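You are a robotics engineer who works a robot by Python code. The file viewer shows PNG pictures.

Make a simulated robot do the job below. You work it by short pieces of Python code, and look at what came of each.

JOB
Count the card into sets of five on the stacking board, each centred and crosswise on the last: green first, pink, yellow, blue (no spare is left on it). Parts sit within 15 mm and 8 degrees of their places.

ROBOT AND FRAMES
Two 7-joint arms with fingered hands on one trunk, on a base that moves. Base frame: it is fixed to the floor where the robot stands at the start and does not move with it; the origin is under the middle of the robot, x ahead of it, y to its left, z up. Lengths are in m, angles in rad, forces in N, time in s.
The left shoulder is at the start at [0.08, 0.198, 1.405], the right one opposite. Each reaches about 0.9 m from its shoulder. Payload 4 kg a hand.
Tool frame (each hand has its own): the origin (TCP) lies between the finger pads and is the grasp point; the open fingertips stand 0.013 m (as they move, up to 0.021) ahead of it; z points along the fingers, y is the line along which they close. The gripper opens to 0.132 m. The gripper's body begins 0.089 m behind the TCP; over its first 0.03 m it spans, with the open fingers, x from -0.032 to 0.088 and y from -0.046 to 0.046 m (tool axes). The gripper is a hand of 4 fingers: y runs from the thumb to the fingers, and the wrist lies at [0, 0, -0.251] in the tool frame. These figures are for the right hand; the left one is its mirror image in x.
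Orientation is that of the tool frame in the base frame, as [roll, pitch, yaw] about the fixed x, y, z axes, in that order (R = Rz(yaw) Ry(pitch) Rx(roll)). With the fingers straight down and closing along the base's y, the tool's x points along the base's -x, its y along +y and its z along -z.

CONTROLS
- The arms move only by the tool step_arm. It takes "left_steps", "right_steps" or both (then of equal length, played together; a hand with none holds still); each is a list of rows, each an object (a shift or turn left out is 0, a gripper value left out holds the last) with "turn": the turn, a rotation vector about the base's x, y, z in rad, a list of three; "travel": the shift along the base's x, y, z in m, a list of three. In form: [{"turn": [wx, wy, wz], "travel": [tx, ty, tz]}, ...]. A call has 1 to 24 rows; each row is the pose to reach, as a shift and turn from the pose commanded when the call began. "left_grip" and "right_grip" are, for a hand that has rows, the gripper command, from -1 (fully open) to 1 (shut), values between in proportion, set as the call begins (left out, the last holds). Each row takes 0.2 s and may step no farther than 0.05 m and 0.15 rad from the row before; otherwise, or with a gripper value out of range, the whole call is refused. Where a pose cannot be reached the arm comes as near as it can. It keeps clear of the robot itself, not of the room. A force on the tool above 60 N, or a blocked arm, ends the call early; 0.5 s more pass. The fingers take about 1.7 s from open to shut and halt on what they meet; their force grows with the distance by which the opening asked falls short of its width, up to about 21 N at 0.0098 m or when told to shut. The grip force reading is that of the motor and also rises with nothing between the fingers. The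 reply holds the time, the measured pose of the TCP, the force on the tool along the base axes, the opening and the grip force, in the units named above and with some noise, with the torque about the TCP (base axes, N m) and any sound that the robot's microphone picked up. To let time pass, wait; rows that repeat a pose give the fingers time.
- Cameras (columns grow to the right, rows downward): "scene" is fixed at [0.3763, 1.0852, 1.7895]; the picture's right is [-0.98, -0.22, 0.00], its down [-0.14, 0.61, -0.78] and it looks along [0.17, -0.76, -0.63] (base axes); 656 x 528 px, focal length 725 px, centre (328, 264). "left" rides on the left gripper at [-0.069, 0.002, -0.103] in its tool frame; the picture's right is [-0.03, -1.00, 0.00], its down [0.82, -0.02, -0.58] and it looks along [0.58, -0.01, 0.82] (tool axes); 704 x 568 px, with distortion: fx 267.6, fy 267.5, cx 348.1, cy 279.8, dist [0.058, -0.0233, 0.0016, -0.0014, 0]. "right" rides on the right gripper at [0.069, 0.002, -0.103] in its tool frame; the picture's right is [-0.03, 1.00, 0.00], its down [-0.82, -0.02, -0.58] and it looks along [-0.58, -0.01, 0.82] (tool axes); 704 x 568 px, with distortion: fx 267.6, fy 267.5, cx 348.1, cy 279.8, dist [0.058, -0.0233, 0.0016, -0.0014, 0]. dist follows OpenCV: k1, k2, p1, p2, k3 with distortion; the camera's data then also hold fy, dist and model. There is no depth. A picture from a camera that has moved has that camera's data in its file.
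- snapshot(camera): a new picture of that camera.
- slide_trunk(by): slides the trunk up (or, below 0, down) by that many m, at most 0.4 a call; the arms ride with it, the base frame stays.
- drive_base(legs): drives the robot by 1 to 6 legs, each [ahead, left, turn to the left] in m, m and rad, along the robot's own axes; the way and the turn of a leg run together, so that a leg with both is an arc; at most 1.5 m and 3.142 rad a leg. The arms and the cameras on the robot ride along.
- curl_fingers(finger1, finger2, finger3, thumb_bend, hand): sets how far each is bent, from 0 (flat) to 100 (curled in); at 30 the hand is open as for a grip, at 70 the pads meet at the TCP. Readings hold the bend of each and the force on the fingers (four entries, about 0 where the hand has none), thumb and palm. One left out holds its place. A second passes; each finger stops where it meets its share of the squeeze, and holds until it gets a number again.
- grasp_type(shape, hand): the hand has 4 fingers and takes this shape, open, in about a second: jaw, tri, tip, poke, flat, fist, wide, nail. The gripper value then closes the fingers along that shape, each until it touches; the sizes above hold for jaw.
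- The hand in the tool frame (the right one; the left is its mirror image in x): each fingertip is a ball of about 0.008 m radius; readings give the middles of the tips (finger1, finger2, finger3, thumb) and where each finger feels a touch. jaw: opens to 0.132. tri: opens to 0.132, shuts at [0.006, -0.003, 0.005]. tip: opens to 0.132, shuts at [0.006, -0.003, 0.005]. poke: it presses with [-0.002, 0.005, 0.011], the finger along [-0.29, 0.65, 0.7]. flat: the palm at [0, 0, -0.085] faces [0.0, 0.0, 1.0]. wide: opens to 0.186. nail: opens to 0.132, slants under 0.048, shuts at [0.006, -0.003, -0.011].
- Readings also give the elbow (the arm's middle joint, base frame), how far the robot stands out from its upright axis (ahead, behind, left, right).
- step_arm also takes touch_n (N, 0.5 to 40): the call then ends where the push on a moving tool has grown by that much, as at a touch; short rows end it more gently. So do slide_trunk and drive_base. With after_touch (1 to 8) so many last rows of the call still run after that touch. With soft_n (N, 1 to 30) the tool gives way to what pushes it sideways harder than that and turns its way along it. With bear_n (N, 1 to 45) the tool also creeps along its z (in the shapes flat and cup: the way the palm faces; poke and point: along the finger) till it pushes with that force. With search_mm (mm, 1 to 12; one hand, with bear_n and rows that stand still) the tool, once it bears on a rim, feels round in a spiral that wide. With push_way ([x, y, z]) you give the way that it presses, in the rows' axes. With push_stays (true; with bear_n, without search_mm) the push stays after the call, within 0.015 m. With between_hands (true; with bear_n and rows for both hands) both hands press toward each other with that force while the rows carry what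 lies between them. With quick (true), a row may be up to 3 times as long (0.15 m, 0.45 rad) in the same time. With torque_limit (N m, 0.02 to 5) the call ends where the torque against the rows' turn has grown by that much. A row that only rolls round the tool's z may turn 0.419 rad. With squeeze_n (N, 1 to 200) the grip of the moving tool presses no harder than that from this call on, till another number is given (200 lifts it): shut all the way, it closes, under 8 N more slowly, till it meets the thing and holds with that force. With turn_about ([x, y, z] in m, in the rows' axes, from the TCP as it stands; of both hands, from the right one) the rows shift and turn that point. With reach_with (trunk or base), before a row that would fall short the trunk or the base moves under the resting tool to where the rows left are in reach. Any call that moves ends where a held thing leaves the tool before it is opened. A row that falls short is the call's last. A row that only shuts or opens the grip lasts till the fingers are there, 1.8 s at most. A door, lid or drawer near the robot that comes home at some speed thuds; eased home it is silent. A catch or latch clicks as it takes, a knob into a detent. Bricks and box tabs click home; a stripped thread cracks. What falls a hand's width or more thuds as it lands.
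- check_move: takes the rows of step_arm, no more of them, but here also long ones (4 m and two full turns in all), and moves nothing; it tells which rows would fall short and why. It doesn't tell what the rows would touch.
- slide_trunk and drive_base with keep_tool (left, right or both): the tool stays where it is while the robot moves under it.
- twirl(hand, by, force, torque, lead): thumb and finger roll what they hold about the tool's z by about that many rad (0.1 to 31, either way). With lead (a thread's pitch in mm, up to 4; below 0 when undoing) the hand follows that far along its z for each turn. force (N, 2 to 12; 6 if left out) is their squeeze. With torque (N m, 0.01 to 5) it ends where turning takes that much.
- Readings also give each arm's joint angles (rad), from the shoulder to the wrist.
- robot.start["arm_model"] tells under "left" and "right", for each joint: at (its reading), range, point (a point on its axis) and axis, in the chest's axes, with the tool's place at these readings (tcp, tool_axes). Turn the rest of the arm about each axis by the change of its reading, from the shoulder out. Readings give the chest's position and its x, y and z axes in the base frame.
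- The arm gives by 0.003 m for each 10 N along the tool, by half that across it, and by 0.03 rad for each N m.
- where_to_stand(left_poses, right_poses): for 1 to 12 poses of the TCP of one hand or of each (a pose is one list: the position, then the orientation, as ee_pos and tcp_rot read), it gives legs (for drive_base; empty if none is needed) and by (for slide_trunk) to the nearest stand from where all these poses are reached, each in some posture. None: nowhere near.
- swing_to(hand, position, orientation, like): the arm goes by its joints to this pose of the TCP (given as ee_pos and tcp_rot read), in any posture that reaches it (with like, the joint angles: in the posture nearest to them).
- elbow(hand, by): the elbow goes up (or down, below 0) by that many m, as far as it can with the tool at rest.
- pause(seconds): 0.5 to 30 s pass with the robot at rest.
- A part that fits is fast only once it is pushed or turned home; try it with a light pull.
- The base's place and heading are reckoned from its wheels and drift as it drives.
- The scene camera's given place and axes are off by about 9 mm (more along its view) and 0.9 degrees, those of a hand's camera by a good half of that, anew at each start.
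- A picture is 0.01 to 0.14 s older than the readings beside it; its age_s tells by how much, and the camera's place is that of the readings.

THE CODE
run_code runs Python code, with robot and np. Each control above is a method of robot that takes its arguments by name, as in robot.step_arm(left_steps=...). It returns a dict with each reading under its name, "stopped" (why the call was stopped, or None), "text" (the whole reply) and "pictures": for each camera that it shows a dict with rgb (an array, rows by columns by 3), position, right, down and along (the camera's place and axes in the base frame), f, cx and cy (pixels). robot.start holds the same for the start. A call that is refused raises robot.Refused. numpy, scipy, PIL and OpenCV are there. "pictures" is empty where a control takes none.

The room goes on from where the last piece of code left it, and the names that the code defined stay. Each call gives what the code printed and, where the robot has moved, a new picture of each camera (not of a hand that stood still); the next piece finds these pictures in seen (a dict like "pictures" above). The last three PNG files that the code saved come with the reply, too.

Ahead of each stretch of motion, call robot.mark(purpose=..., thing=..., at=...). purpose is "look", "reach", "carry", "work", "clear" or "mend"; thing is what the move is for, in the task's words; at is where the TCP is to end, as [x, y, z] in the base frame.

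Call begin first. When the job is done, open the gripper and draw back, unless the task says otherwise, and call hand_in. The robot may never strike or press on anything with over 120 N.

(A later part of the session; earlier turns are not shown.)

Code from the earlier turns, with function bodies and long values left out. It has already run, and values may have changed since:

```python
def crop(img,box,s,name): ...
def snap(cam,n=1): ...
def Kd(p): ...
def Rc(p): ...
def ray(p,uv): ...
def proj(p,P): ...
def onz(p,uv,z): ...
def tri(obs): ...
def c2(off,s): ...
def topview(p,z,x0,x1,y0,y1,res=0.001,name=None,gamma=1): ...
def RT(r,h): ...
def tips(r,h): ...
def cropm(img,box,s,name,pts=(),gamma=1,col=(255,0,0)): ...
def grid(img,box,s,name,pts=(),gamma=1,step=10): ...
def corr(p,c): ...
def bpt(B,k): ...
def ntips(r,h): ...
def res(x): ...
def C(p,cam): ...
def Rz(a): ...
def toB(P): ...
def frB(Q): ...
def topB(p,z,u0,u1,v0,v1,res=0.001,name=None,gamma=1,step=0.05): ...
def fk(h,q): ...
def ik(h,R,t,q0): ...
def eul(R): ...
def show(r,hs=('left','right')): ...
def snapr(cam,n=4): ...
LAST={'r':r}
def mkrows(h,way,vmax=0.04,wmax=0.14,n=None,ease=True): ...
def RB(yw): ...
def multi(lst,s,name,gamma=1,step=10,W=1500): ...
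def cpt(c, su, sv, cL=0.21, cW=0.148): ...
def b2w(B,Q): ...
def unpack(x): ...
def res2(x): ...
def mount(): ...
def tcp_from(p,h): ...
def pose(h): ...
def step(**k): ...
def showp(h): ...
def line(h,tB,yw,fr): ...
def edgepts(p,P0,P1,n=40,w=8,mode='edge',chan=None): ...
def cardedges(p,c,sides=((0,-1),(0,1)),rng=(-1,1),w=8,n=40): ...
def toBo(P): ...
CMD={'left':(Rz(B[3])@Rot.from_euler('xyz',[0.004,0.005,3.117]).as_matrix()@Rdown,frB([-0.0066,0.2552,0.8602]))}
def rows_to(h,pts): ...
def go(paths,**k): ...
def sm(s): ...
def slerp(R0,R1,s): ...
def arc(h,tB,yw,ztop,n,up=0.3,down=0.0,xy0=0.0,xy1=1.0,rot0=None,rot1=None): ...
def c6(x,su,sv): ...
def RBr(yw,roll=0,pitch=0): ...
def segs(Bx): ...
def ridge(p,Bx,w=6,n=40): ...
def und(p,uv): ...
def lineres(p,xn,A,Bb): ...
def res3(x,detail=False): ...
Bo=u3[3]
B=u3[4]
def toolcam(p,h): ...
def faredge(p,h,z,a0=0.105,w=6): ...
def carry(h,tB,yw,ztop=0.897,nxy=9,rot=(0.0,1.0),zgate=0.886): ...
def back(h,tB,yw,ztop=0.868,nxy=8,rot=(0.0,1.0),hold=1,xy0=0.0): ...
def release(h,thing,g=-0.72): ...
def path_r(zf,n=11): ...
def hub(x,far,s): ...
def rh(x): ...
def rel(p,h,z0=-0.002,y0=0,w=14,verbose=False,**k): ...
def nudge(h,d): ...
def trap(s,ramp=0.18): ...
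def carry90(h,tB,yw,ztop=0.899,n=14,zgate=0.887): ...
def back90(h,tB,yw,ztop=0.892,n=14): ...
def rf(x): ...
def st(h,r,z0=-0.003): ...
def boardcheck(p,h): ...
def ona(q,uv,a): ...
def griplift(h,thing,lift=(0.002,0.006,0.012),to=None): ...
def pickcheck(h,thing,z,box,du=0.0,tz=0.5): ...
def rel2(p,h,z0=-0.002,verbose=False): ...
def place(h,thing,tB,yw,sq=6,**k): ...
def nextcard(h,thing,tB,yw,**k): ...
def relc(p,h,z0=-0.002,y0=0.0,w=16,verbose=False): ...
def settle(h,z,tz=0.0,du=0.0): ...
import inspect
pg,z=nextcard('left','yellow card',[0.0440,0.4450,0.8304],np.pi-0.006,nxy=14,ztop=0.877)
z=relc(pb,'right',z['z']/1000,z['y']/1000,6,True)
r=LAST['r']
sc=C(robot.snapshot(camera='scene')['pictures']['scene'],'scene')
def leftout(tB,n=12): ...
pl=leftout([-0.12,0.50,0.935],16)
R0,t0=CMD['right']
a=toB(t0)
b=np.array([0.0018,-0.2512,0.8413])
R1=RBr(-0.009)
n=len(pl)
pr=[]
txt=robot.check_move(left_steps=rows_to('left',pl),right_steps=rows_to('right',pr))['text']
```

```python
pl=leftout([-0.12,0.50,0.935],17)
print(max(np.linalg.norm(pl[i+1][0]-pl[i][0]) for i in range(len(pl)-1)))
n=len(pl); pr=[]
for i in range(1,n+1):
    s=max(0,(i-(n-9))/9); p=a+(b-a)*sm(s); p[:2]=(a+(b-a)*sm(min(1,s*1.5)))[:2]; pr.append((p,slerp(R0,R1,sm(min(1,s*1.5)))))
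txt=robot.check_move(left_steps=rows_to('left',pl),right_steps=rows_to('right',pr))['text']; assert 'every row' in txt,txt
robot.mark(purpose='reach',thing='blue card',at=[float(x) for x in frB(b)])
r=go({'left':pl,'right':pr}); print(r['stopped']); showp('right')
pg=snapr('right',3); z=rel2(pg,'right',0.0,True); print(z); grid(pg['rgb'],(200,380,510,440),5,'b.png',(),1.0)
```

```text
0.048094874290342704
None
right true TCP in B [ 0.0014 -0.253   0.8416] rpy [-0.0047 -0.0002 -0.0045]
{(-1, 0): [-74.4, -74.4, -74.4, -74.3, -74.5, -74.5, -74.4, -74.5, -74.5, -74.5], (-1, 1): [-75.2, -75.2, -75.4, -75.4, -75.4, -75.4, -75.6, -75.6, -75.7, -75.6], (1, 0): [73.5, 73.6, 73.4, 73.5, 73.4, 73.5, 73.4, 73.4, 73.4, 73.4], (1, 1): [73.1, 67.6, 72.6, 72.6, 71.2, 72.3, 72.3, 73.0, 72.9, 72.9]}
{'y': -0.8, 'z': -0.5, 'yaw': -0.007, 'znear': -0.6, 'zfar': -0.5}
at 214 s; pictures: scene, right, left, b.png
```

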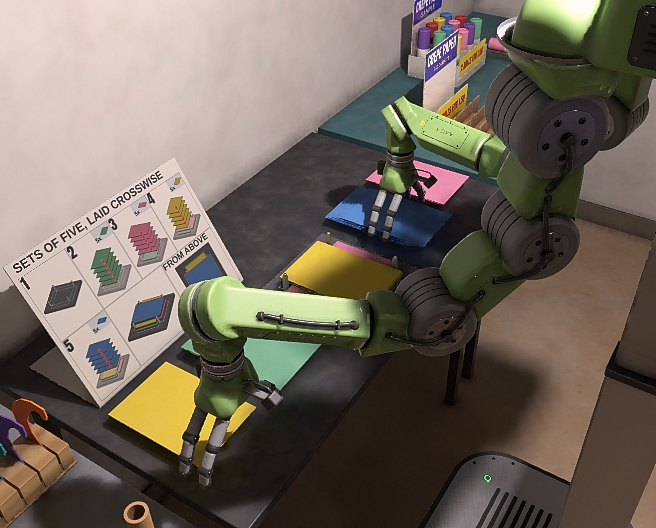

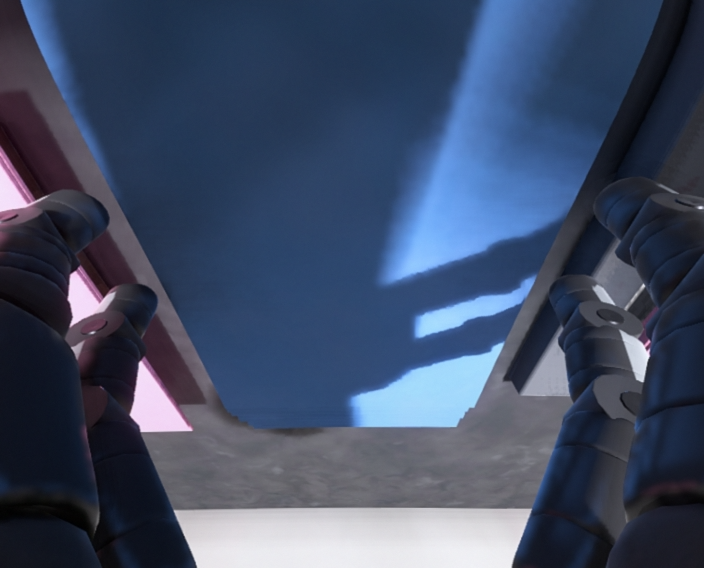

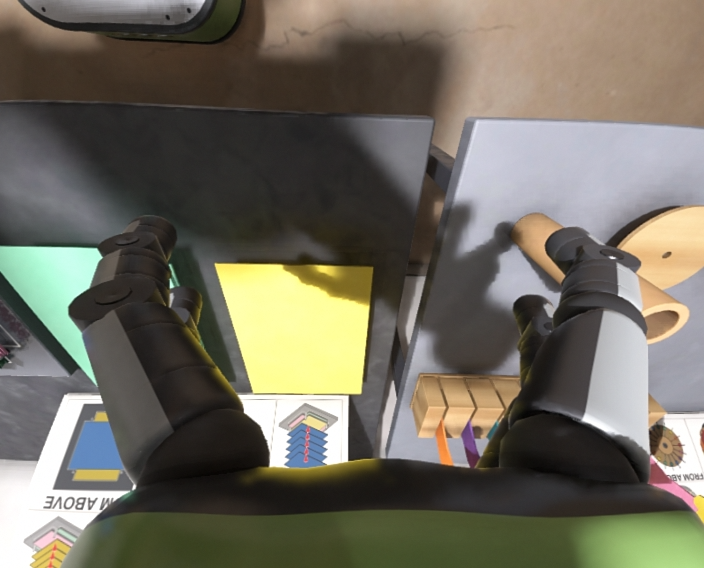

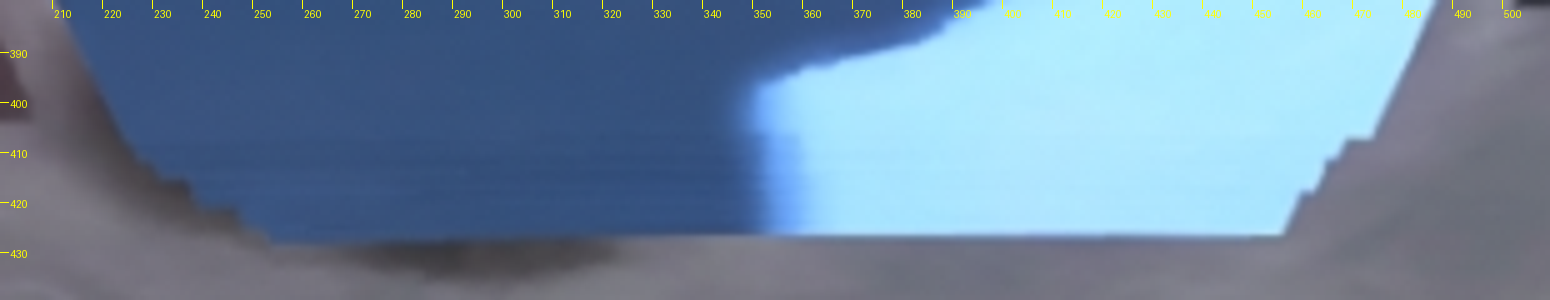

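```python
BOX=(320,175,455,250)
p0,p1=pickcheck('right','blue card',z,BOX,tz=0)
if p1: 
    z1=rel2(p1,'right',0.0); print(z1, faredge(p1,'right',z1['z']/1000))
```

```text
t 214.6 gap 0.1479 gf 3.6 ff [1.5 2.6 2.1 2. ] tips y,z 81.1 1.5 {'y': -1.3, 'z': -0.7, 'yaw': -0.0095, 'znear': -0.8, 'zfar': -0.5} None
F [-0.6, 0.8, 1.8]
t 215.7 gap 0.147 gf 2.5 ff [1.2 2.  1.7 1.6] tips y,z 80.4 1.4 {'y': -1.2, 'z': -1.6, 'yaw': -0.0091, 'znear': -1.2, 'zfar': -2.1} None
[103.2, 103.9]
{'y': -1.2, 'z': -1.6, 'yaw': -0.0091, 'znear': -1.2, 'zfar': -2.1} [103.2, 103.9]
at 216 s; pictures: scene, right, a.png, b.png
```

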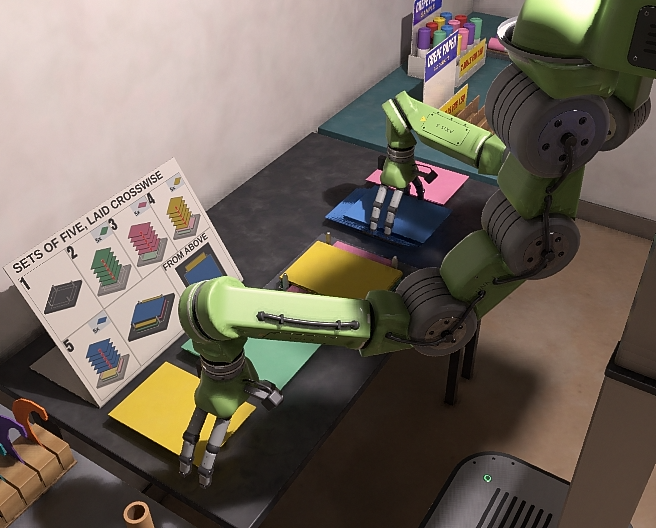

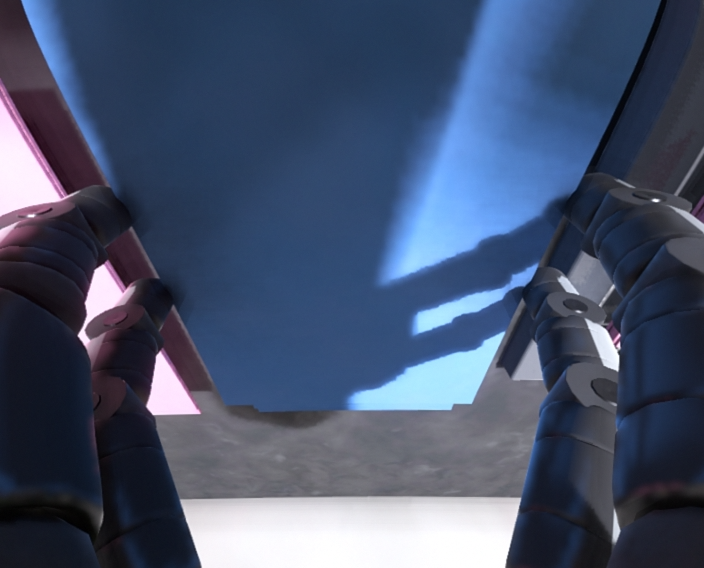

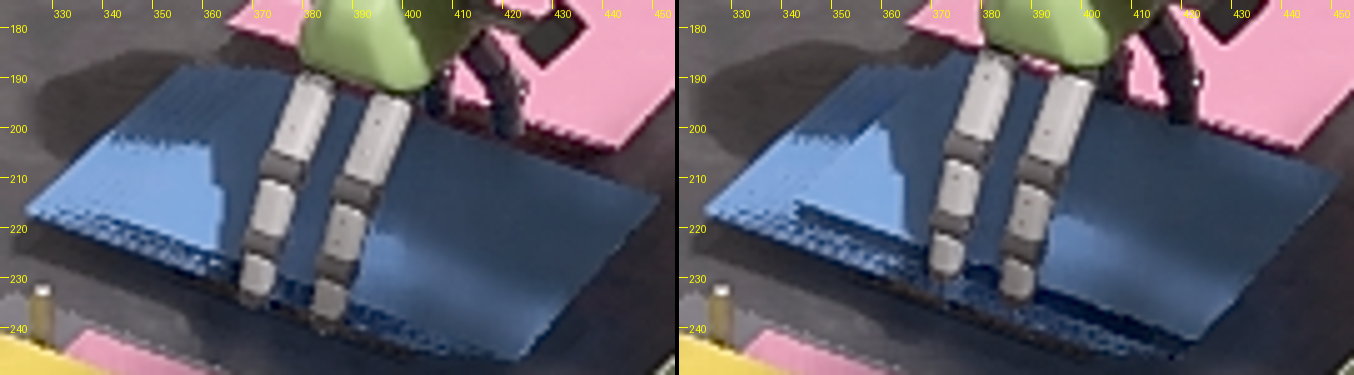

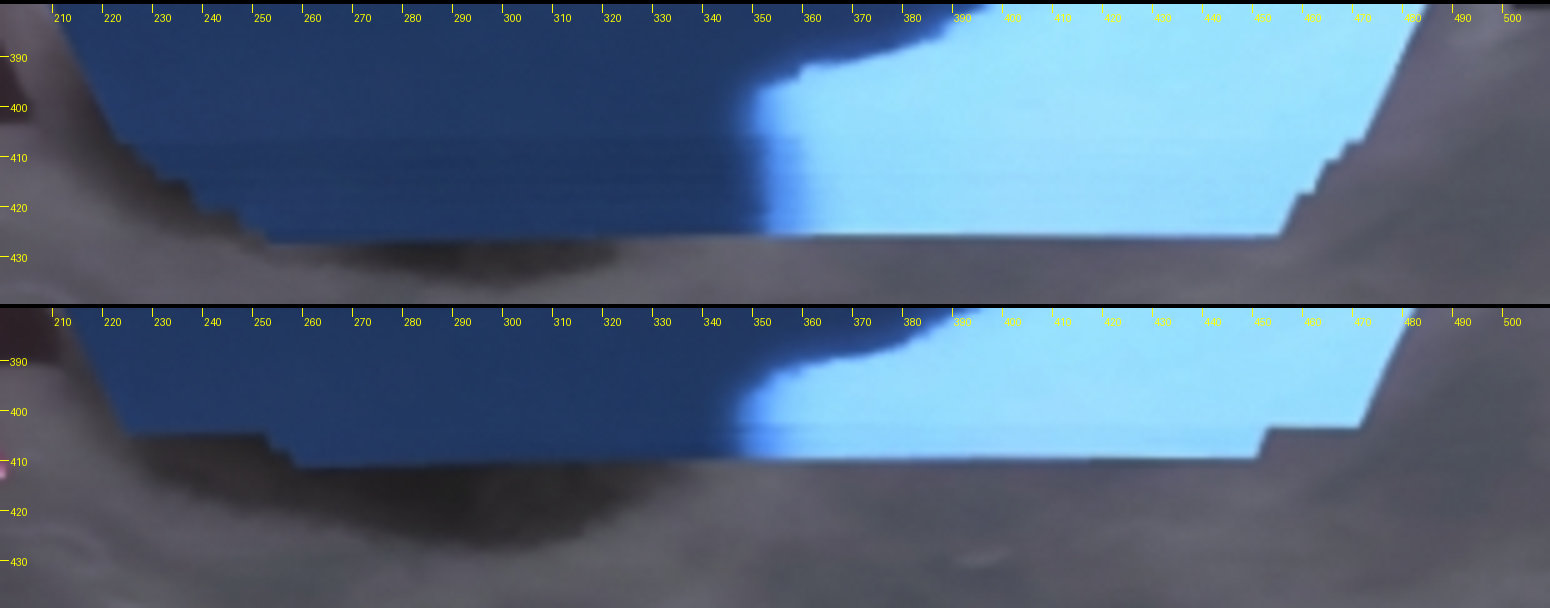

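```python
ok,pp=place('right','blue card',[-0.0008,0.0024,0.8558],np.pi/2+0.002,n=16)
print(ok)
```

```text
t 220.2 gap 0.1455 gf 6.3 ff [3.9 6.  3.6 4.5] tips y,z 79.9 2.3 {'y': -0.5, 'z': -2.6, 'yaw': -0.0117, 'znear': -2.2, 'zfar': -3.5} None
F [0.4, -0.4, 1.7]
right true TCP in B [-0.0019  0.0014  0.8576] rpy [-0.003  -0.001   1.5721]
lies {'y': -0.2, 'z': -8.2, 'yaw': -0.0122, 'znear': -8.3, 'zfar': -7.9}
True
at 222 s; pictures: scene, right
```

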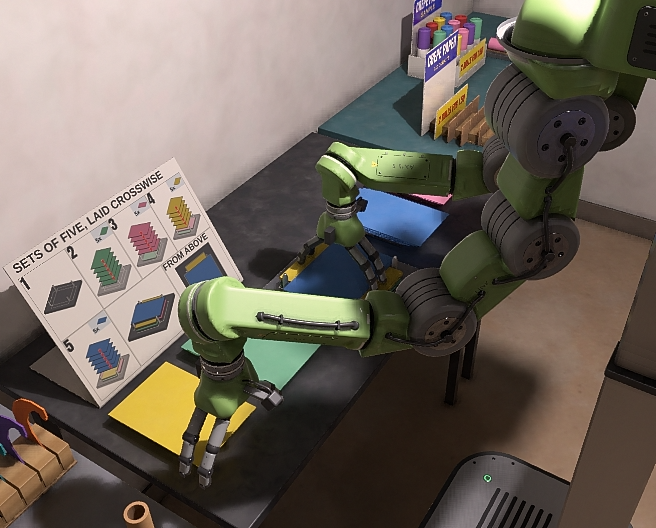

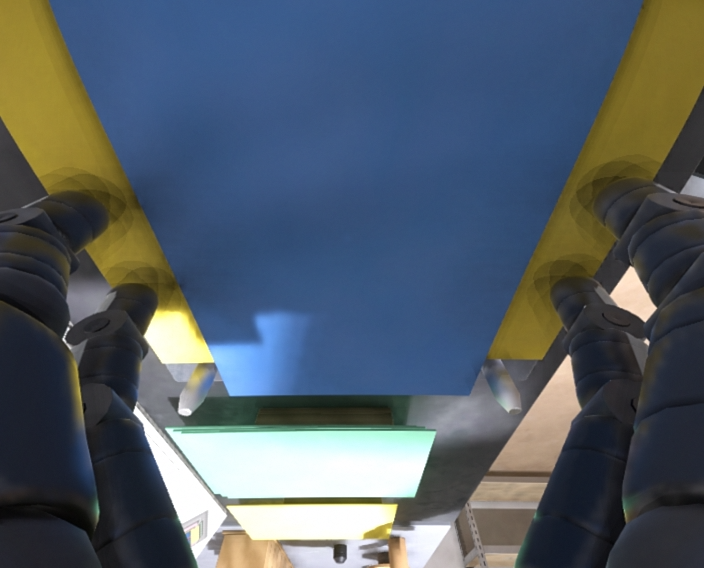

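```python
pp=snapr('right',5); print(rel2(pp,'right',-0.01,True))
q,F=toolcam(pp,'right')
grid(pp['rgb'],(140,330,560,430),4,'b.png',(),1.0)
for uv in [(229,396),(474,394),(161,364),(543,359)]:
    print(uv,[np.round(onz(q,np.array(uv,float),zz)*1000,1).tolist() for zz in (-0.0082,-0.0123,-0.0141)])
s=snapr('scene',5); grid(s['rgb'],(265,215,425,305),9,'a.png',(),0.7)
```

```text
{(-1, 0): [-73.4, -73.4, -73.4, -73.5, -73.5, -73.5, -73.5, -73.6, -73.6, -73.7], (-1, 1): [-75.1, -75.1, -75.2, -75.2, -75.4, -75.4, -75.5, -75.5, -75.7, -75.7], (1, 0): [74.3, 74.3, 74.3, 74.3, 74.3, 74.2, 74.2, 74.2, 74.1, 74.2], (1, 1): [73.2, 73.4, 73.2, 73.2, 72.9, 73.3, 73.0, 73.0, 73.0, 73.0]}
{'y': -0.2, 'z': -8.2, 'yaw': -0.0122, 'znear': -8.4, 'zfar': -7.8}
(229, 396) [[104.8, -76.1, -8.2], [111.6, -79.4, -12.3], [114.6, -80.9, -14.1]]
(474, 394) [[104.9, 75.7, -8.2], [111.7, 78.9, -12.3], [114.6, 80.4, -14.1]]
(161, 364) [[72.1, -104.2, -8.2], [77.5, -108.7, -12.3], [79.8, -110.7, -14.1]]
(543, 359) [[71.0, 103.8, -8.2], [76.4, 108.3, -12.3], [78.7, 110.2, -14.1]]
at 222 s; pictures: b.png, a.png
```

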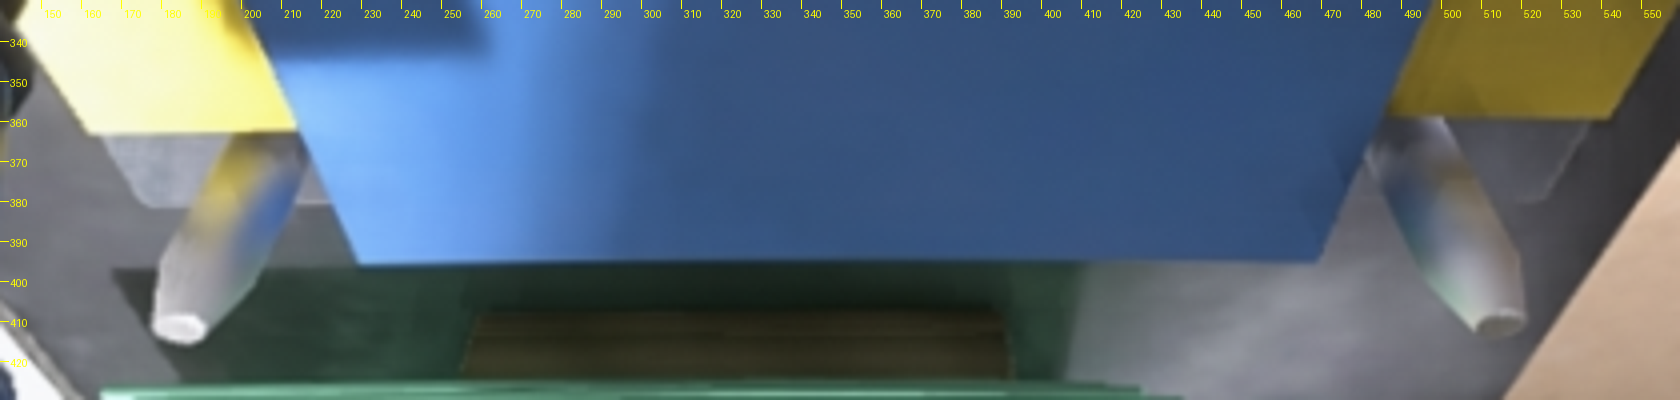

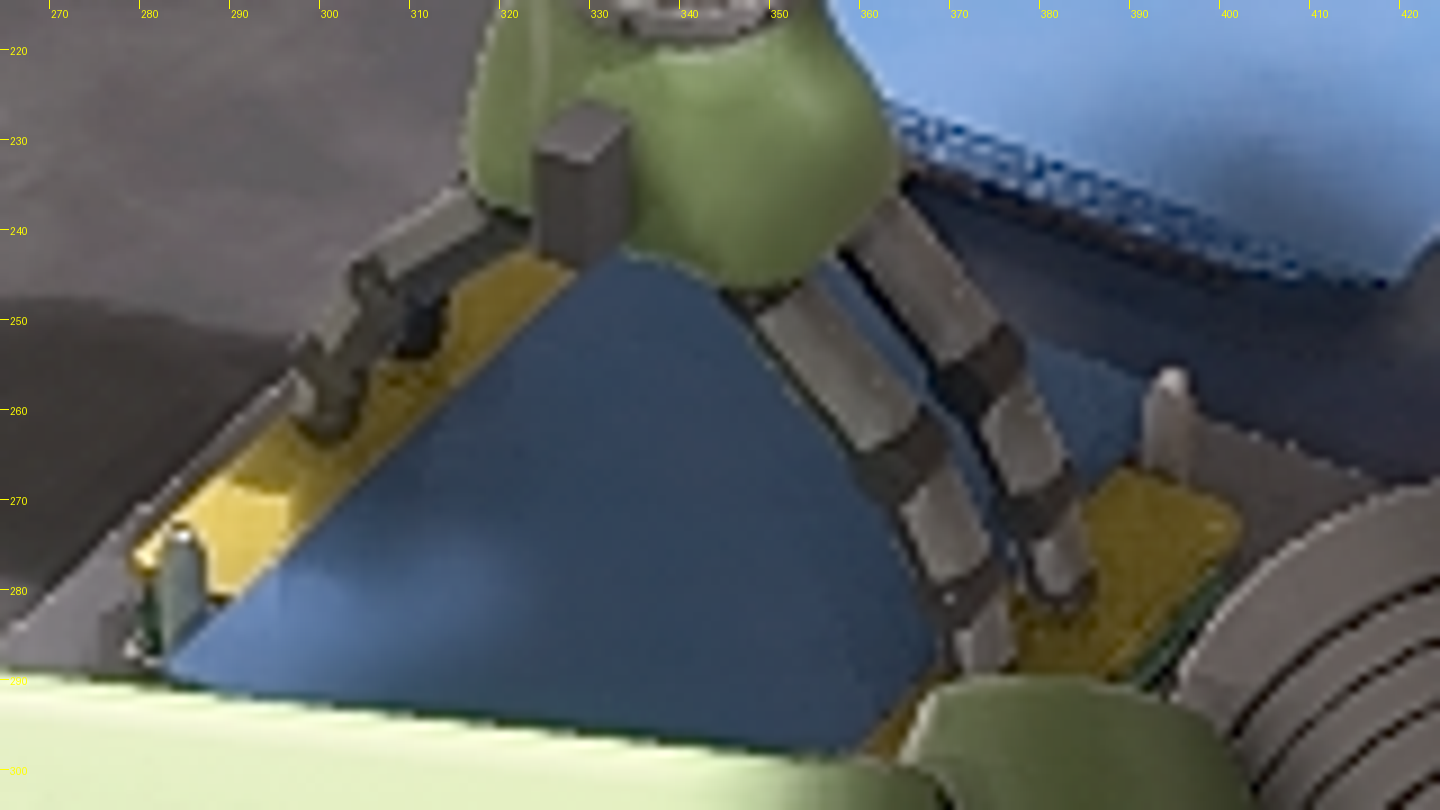

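```python
pg,z=nextcard('right','blue card',[0.0092,-0.2524,0.8390],-0.013)
print(faredge(pg,'right',z['z']/1000))
```

```text
None
right true TCP in B [ 0.0082 -0.2541  0.8387] rpy [-0.0019  0.0044 -0.0152]
{(-1, 0): [-73.4, -73.4, -73.4, -73.4, -73.4, -73.4, -73.5, -73.5, -73.5, -73.5], (-1, 1): [-74.3, -74.3, -74.5, -74.5, -74.5, -74.5, -74.7, -74.7, -74.7, -74.9], (1, 0): [73.7, 73.7, 73.7, 73.7, 73.8, 73.8, 73.8, 73.8, 73.9, 73.9], (1, 1): [74.5, 74.5, 74.5, 74.7, 74.5, 74.5, 74.7, 74.7, 74.7, 74.6]}
{'y': 0.1, 'z': -0.2, 'yaw': -0.0011, 'znear': -0.6, 'zfar': 0.5}
[110.8, 106.6]
at 225 s; pictures: scene, right, b.png
```

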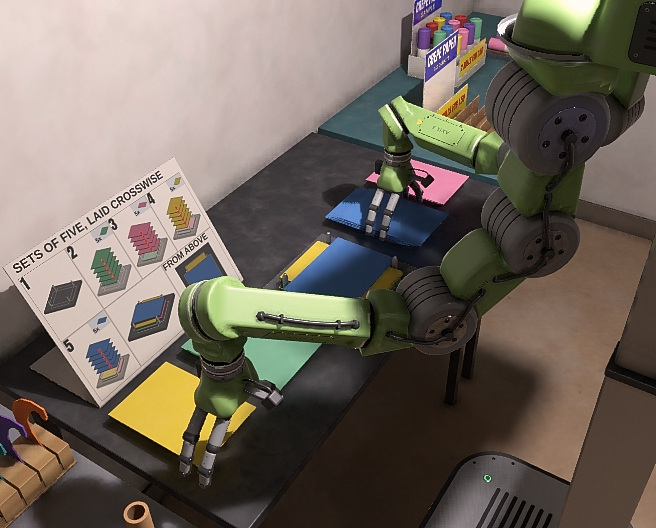

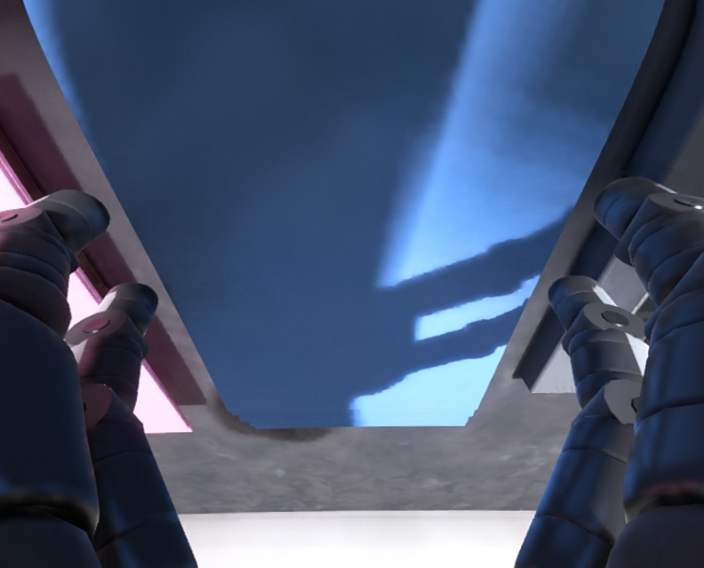

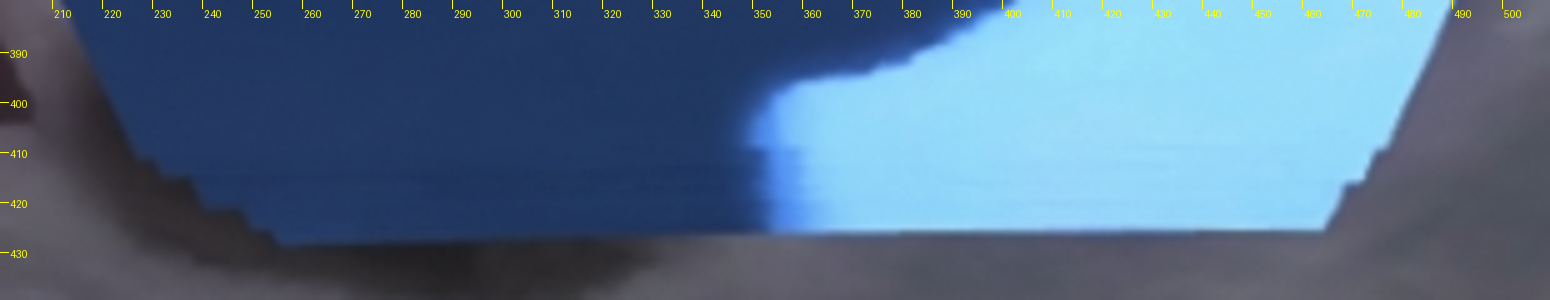

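```python
p0,p1=pickcheck('right','blue card',z,BOX,tz=0)
```

```text
t 226.5 gap 0.1486 gf 3.0 ff [2.5 1.  2.4 1.3] tips y,z 81.4 1.1 {'y': 0.3, 'z': -0.2, 'yaw': 0.0009, 'znear': -0.5, 'zfar': 0.3} None
F [0.3, -0.1, 1.1]
t 227.6 gap 0.1475 gf 2.9 ff [2.1 0.8 1.6 1.3] tips y,z 81.2 1.0 {'y': 0.5, 'z': -1.4, 'yaw': 0.003, 'znear': -1.1, 'zfar': -1.8} None
[105.7, 103.6]
at 228 s; pictures: scene, right, a.png, b.png
```

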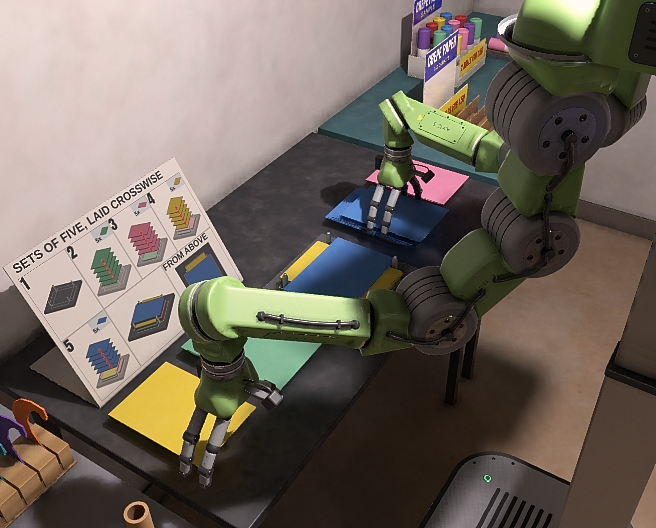

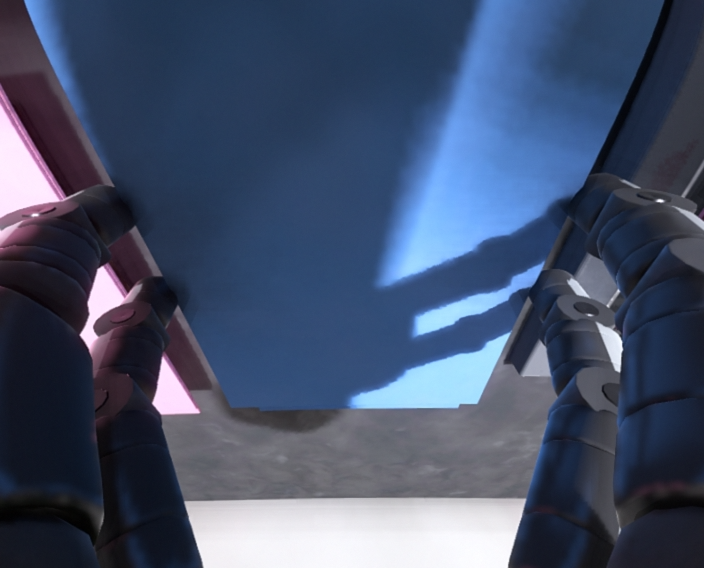

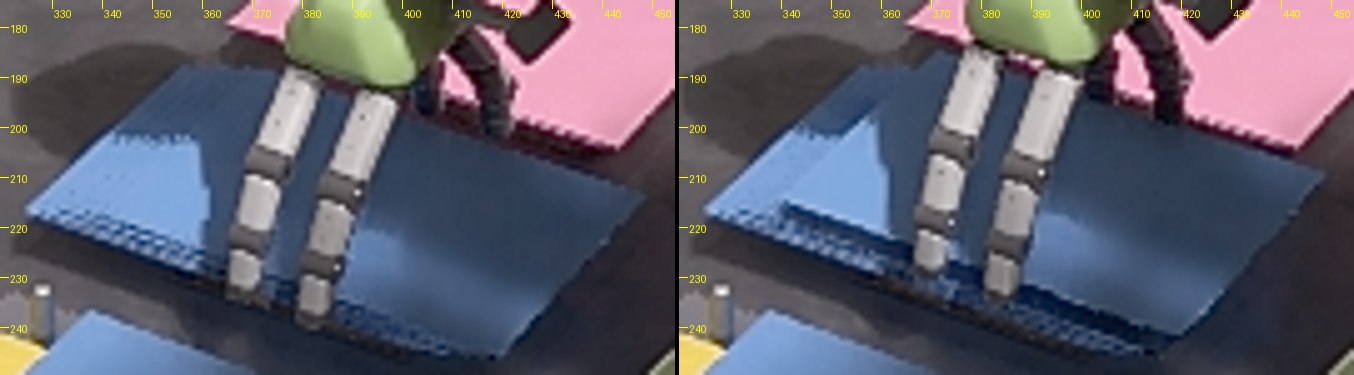

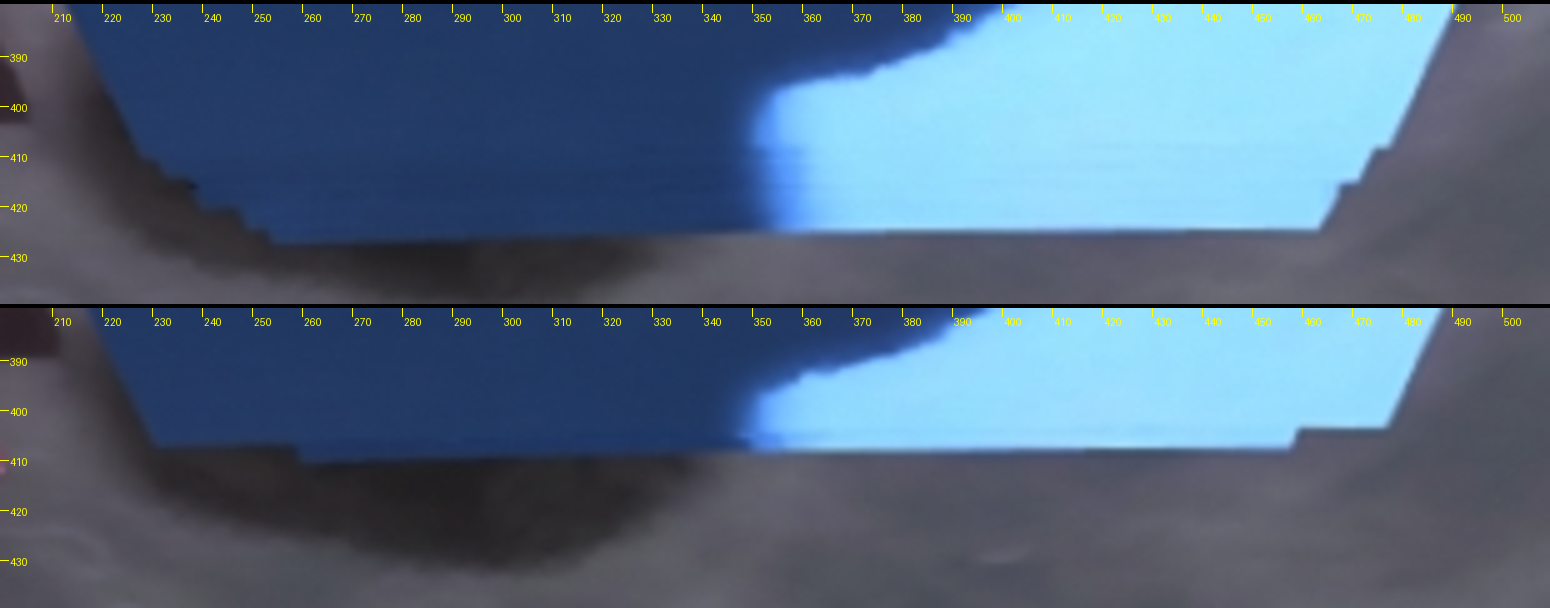

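```python
ok,pp=place('right','blue card',[0.0012,0.0014,0.8560],np.pi/2-0.004,n=16)
print(ok)
```

```text
t 232.0 gap 0.1471 gf 5.9 ff [4.8 3.1 3.8 4. ] tips y,z 80.0 1.4 {'y': 0.5, 'z': -2.2, 'yaw': 0.0034, 'znear': -2.1, 'zfar': -2.5} None
F [-0.2, 0.4, 1.3]
right true TCP in B [-0.0012 -0.0003  0.8563] rpy [-0.0026  0.0004  1.5676]
lies {'y': 1.0, 'z': -6.5, 'yaw': 0.0033, 'znear': -6.5, 'zfar': -6.4}
True
at 233 s; pictures: scene, right
```

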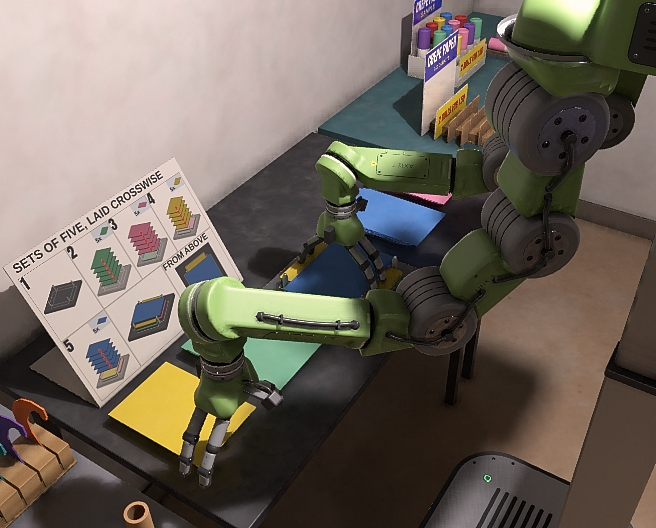

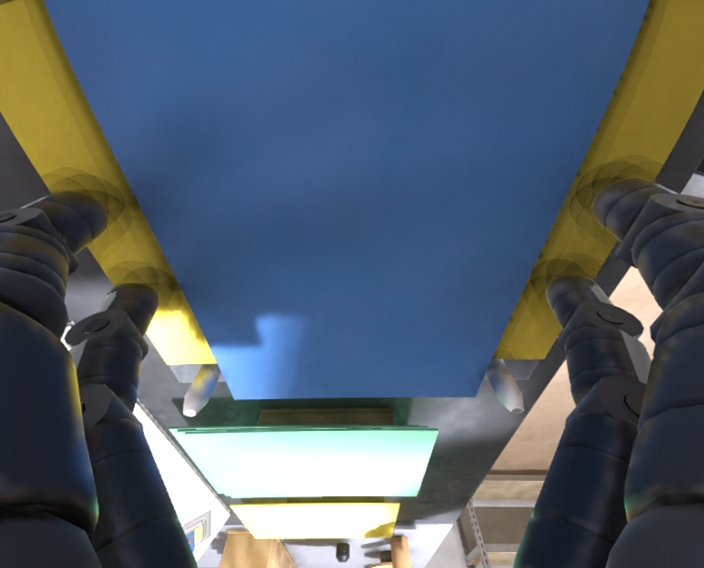

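```python
pg,z=nextcard('right','blue card',[0.0174,-0.2524,0.8372],-0.011)
print(faredge(pg,'right',z['z']/1000))
```

```text
None
right true TCP in B [ 0.0169 -0.2555  0.8378] rpy [-0.0025  0.0055 -0.0133]
{(-1, 0): [-71.6, -71.6, -71.6, -71.7, -71.6, -71.7, -71.6, -71.7, -71.8, -71.8], (-1, 1): [-72.4, -72.4, -72.4, -72.4, -72.6, -72.6, -72.8, -72.8, -72.8, -72.8], (1, 0): [75.9, 75.9, 75.9, 75.9, 75.8, 75.8, 75.9, 75.9, 75.9, 76.0], (1, 1): [76.3, 70.0, 76.6, 69.5, 69.7, 76.6, 76.6, 76.3, 76.8, 76.8]}
{'y': 2.0, 'z': -2.0, 'yaw': -0.0015, 'znear': -2.3, 'zfar': -1.4}
[105.8, 109.2]
at 237 s; pictures: scene, right, b.png
```

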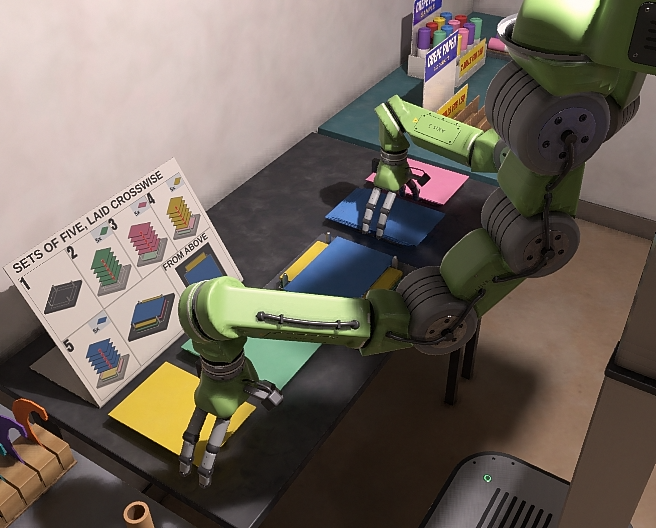

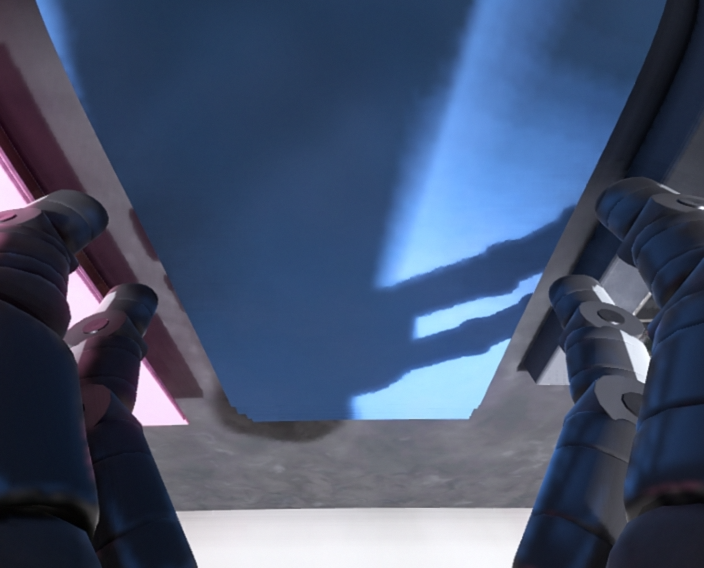

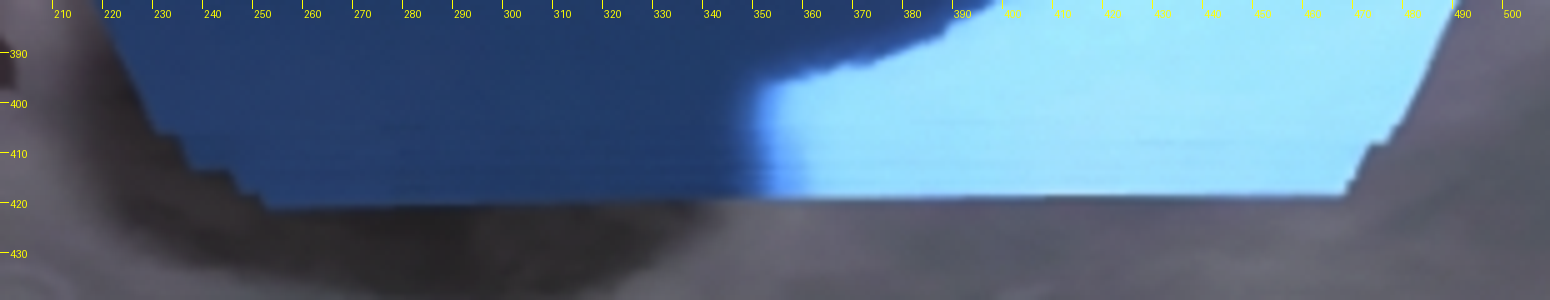

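```python
p0,p1=pickcheck('right','blue card',z,BOX,tz=-0.2)
```

```text
settled {'y': 1.2, 'z': 1.1, 'yaw': -0.0034, 'znear': 0.9, 'zfar': 1.5}
t 238.6 gap 0.1475 gf 3.2 ff [1.3 2.1 1.8 0.7] tips y,z 81.6 1.3 {'y': 0.0, 'z': 1.0, 'yaw': -0.0011, 'znear': 0.7, 'zfar': 1.4} None
F [0.0, 0.4, 1.6]
t 239.7 gap 0.1487 gf 3.1 ff [0.9 1.7 1.8 0.7] tips y,z 80.9 0.7 {'y': 0.0, 'z': 0.6, 'yaw': -0.0008, 'znear': 1.2, 'zfar': -0.6} None
[101.2, 101.1]
at 240 s; pictures: scene, right, a.png, b.png
```

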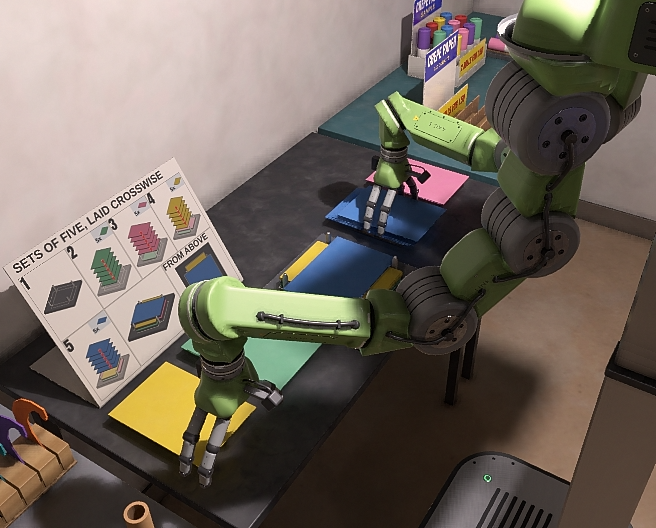

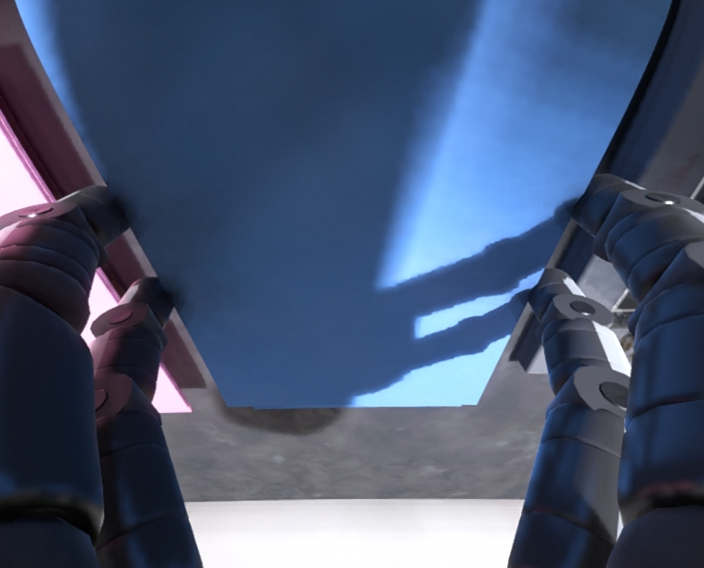

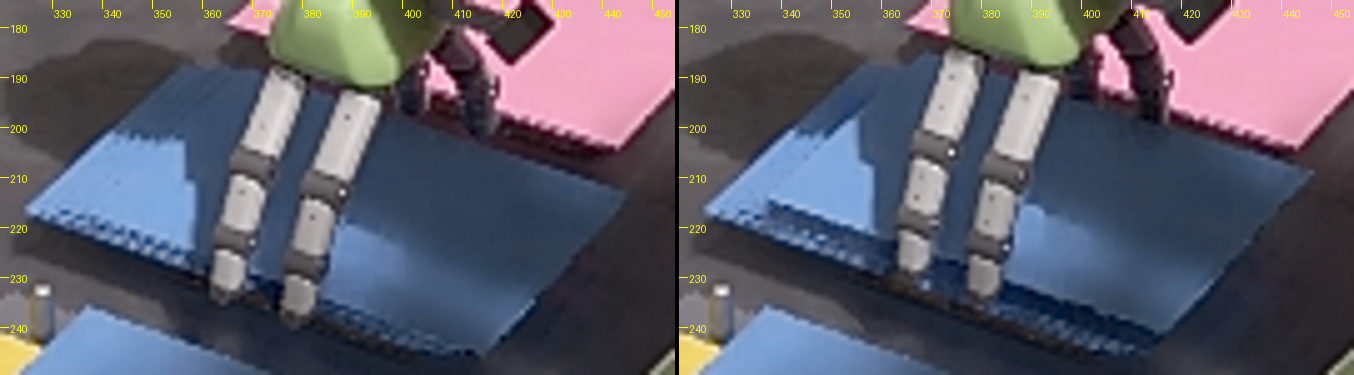

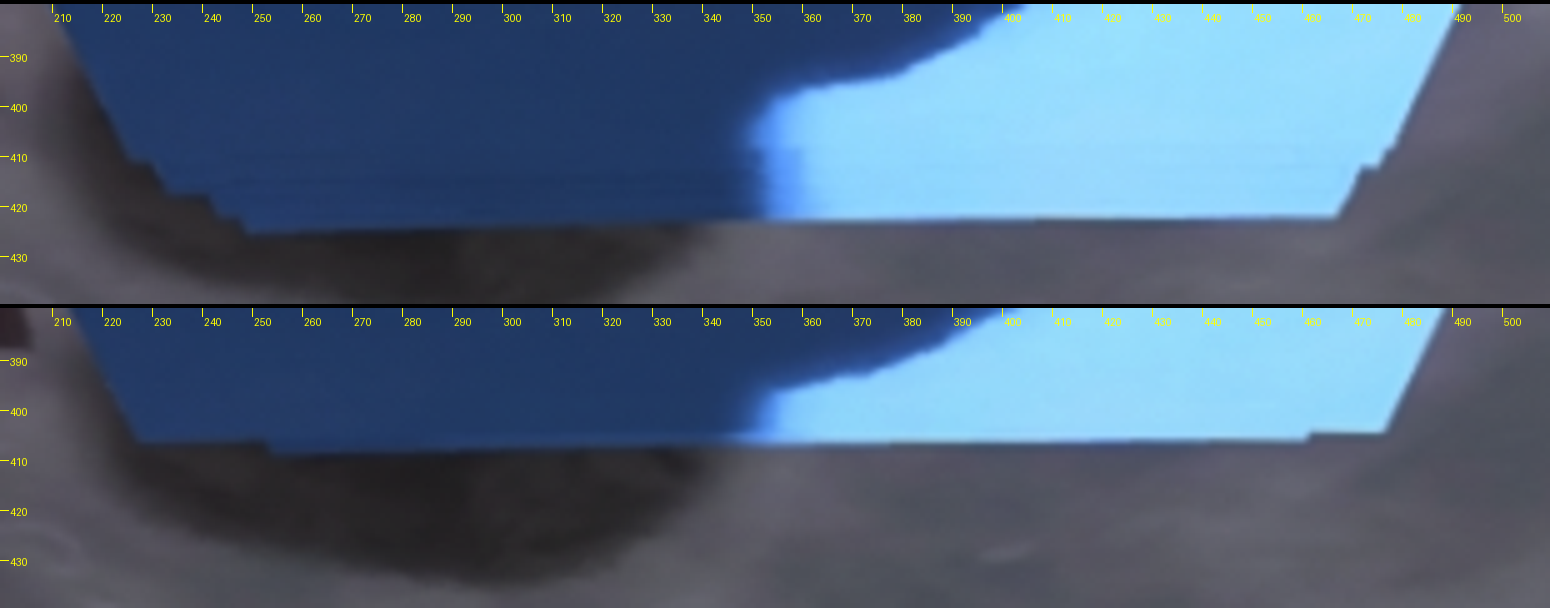

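```python
ok,pp=place('right','blue card',[0.0008,0.0032,0.8558],np.pi/2-0.003,n=16)
print(ok)
```

```text
t 244.0 gap 0.1477 gf 5.8 ff [3.5 4.4 4.  3.8] tips y,z 80.4 1.3 {'y': 0.3, 'z': -0.5, 'yaw': -0.0015, 'znear': 0.3, 'zfar': -1.9} None
F [0.5, 0.4, -0.3]
right true TCP in B [-0.0001  0.0005  0.8575] rpy [-0.0009 -0.0056  1.5635]
lies {'y': 0.4, 'z': -4.5, 'yaw': -0.0028, 'znear': -4.8, 'zfar': -4.0}
True
at 245 s; pictures: scene, right
```

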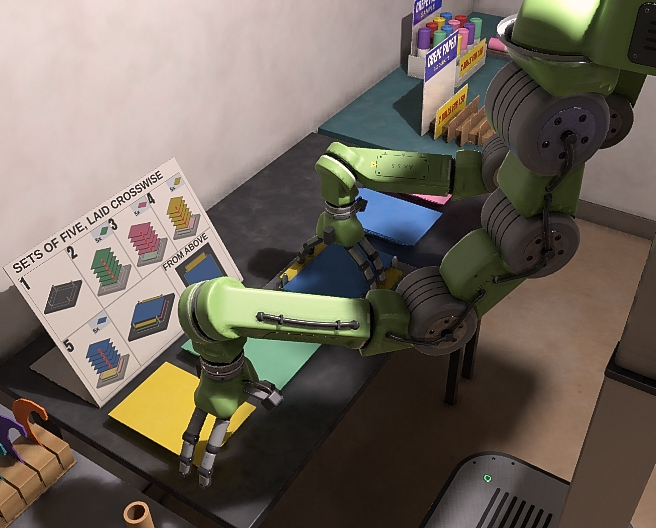

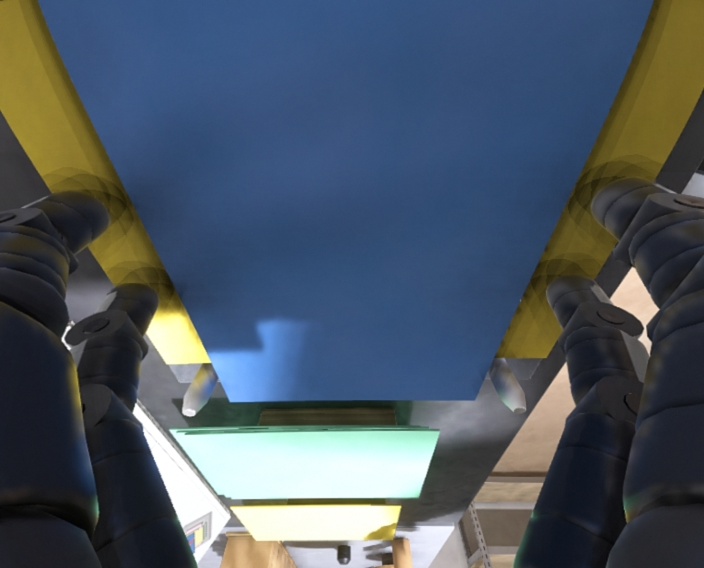

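```python
pg,z=nextcard('right','blue card',[0.0246,-0.2506,0.8347],-0.012)
print(faredge(pg,'right',z['z']/1000))
```

```text
None
right true TCP in B [ 0.0238 -0.2519  0.8348] rpy [-0.0011  0.006  -0.0129]
{(-1, 0): [-75.4, -75.4, -75.4, -75.4, -75.4, -75.4, -75.4, -75.3, -75.3, -75.4], (-1, 1): [-75.2, -75.2, -75.2, -75.2, -75.2, -75.2, -75.1, -75.3, -75.5, -75.3], (1, 0): [71.9, 71.9, 72.0, 72.0, 72.0, 72.0, 72.0, 72.1, 72.2, 72.2], (1, 1): [68.0, 66.4, 73.8, 73.8, 74.0, 74.0, 74.2, 73.8, 73.9, 73.9]}
{'y': -1.3, 'z': 0.3, 'yaw': 0.0086, 'znear': -0.1, 'zfar': 0.9}
[110.8, 106.3]
at 249 s; pictures: scene, right, b.png
```

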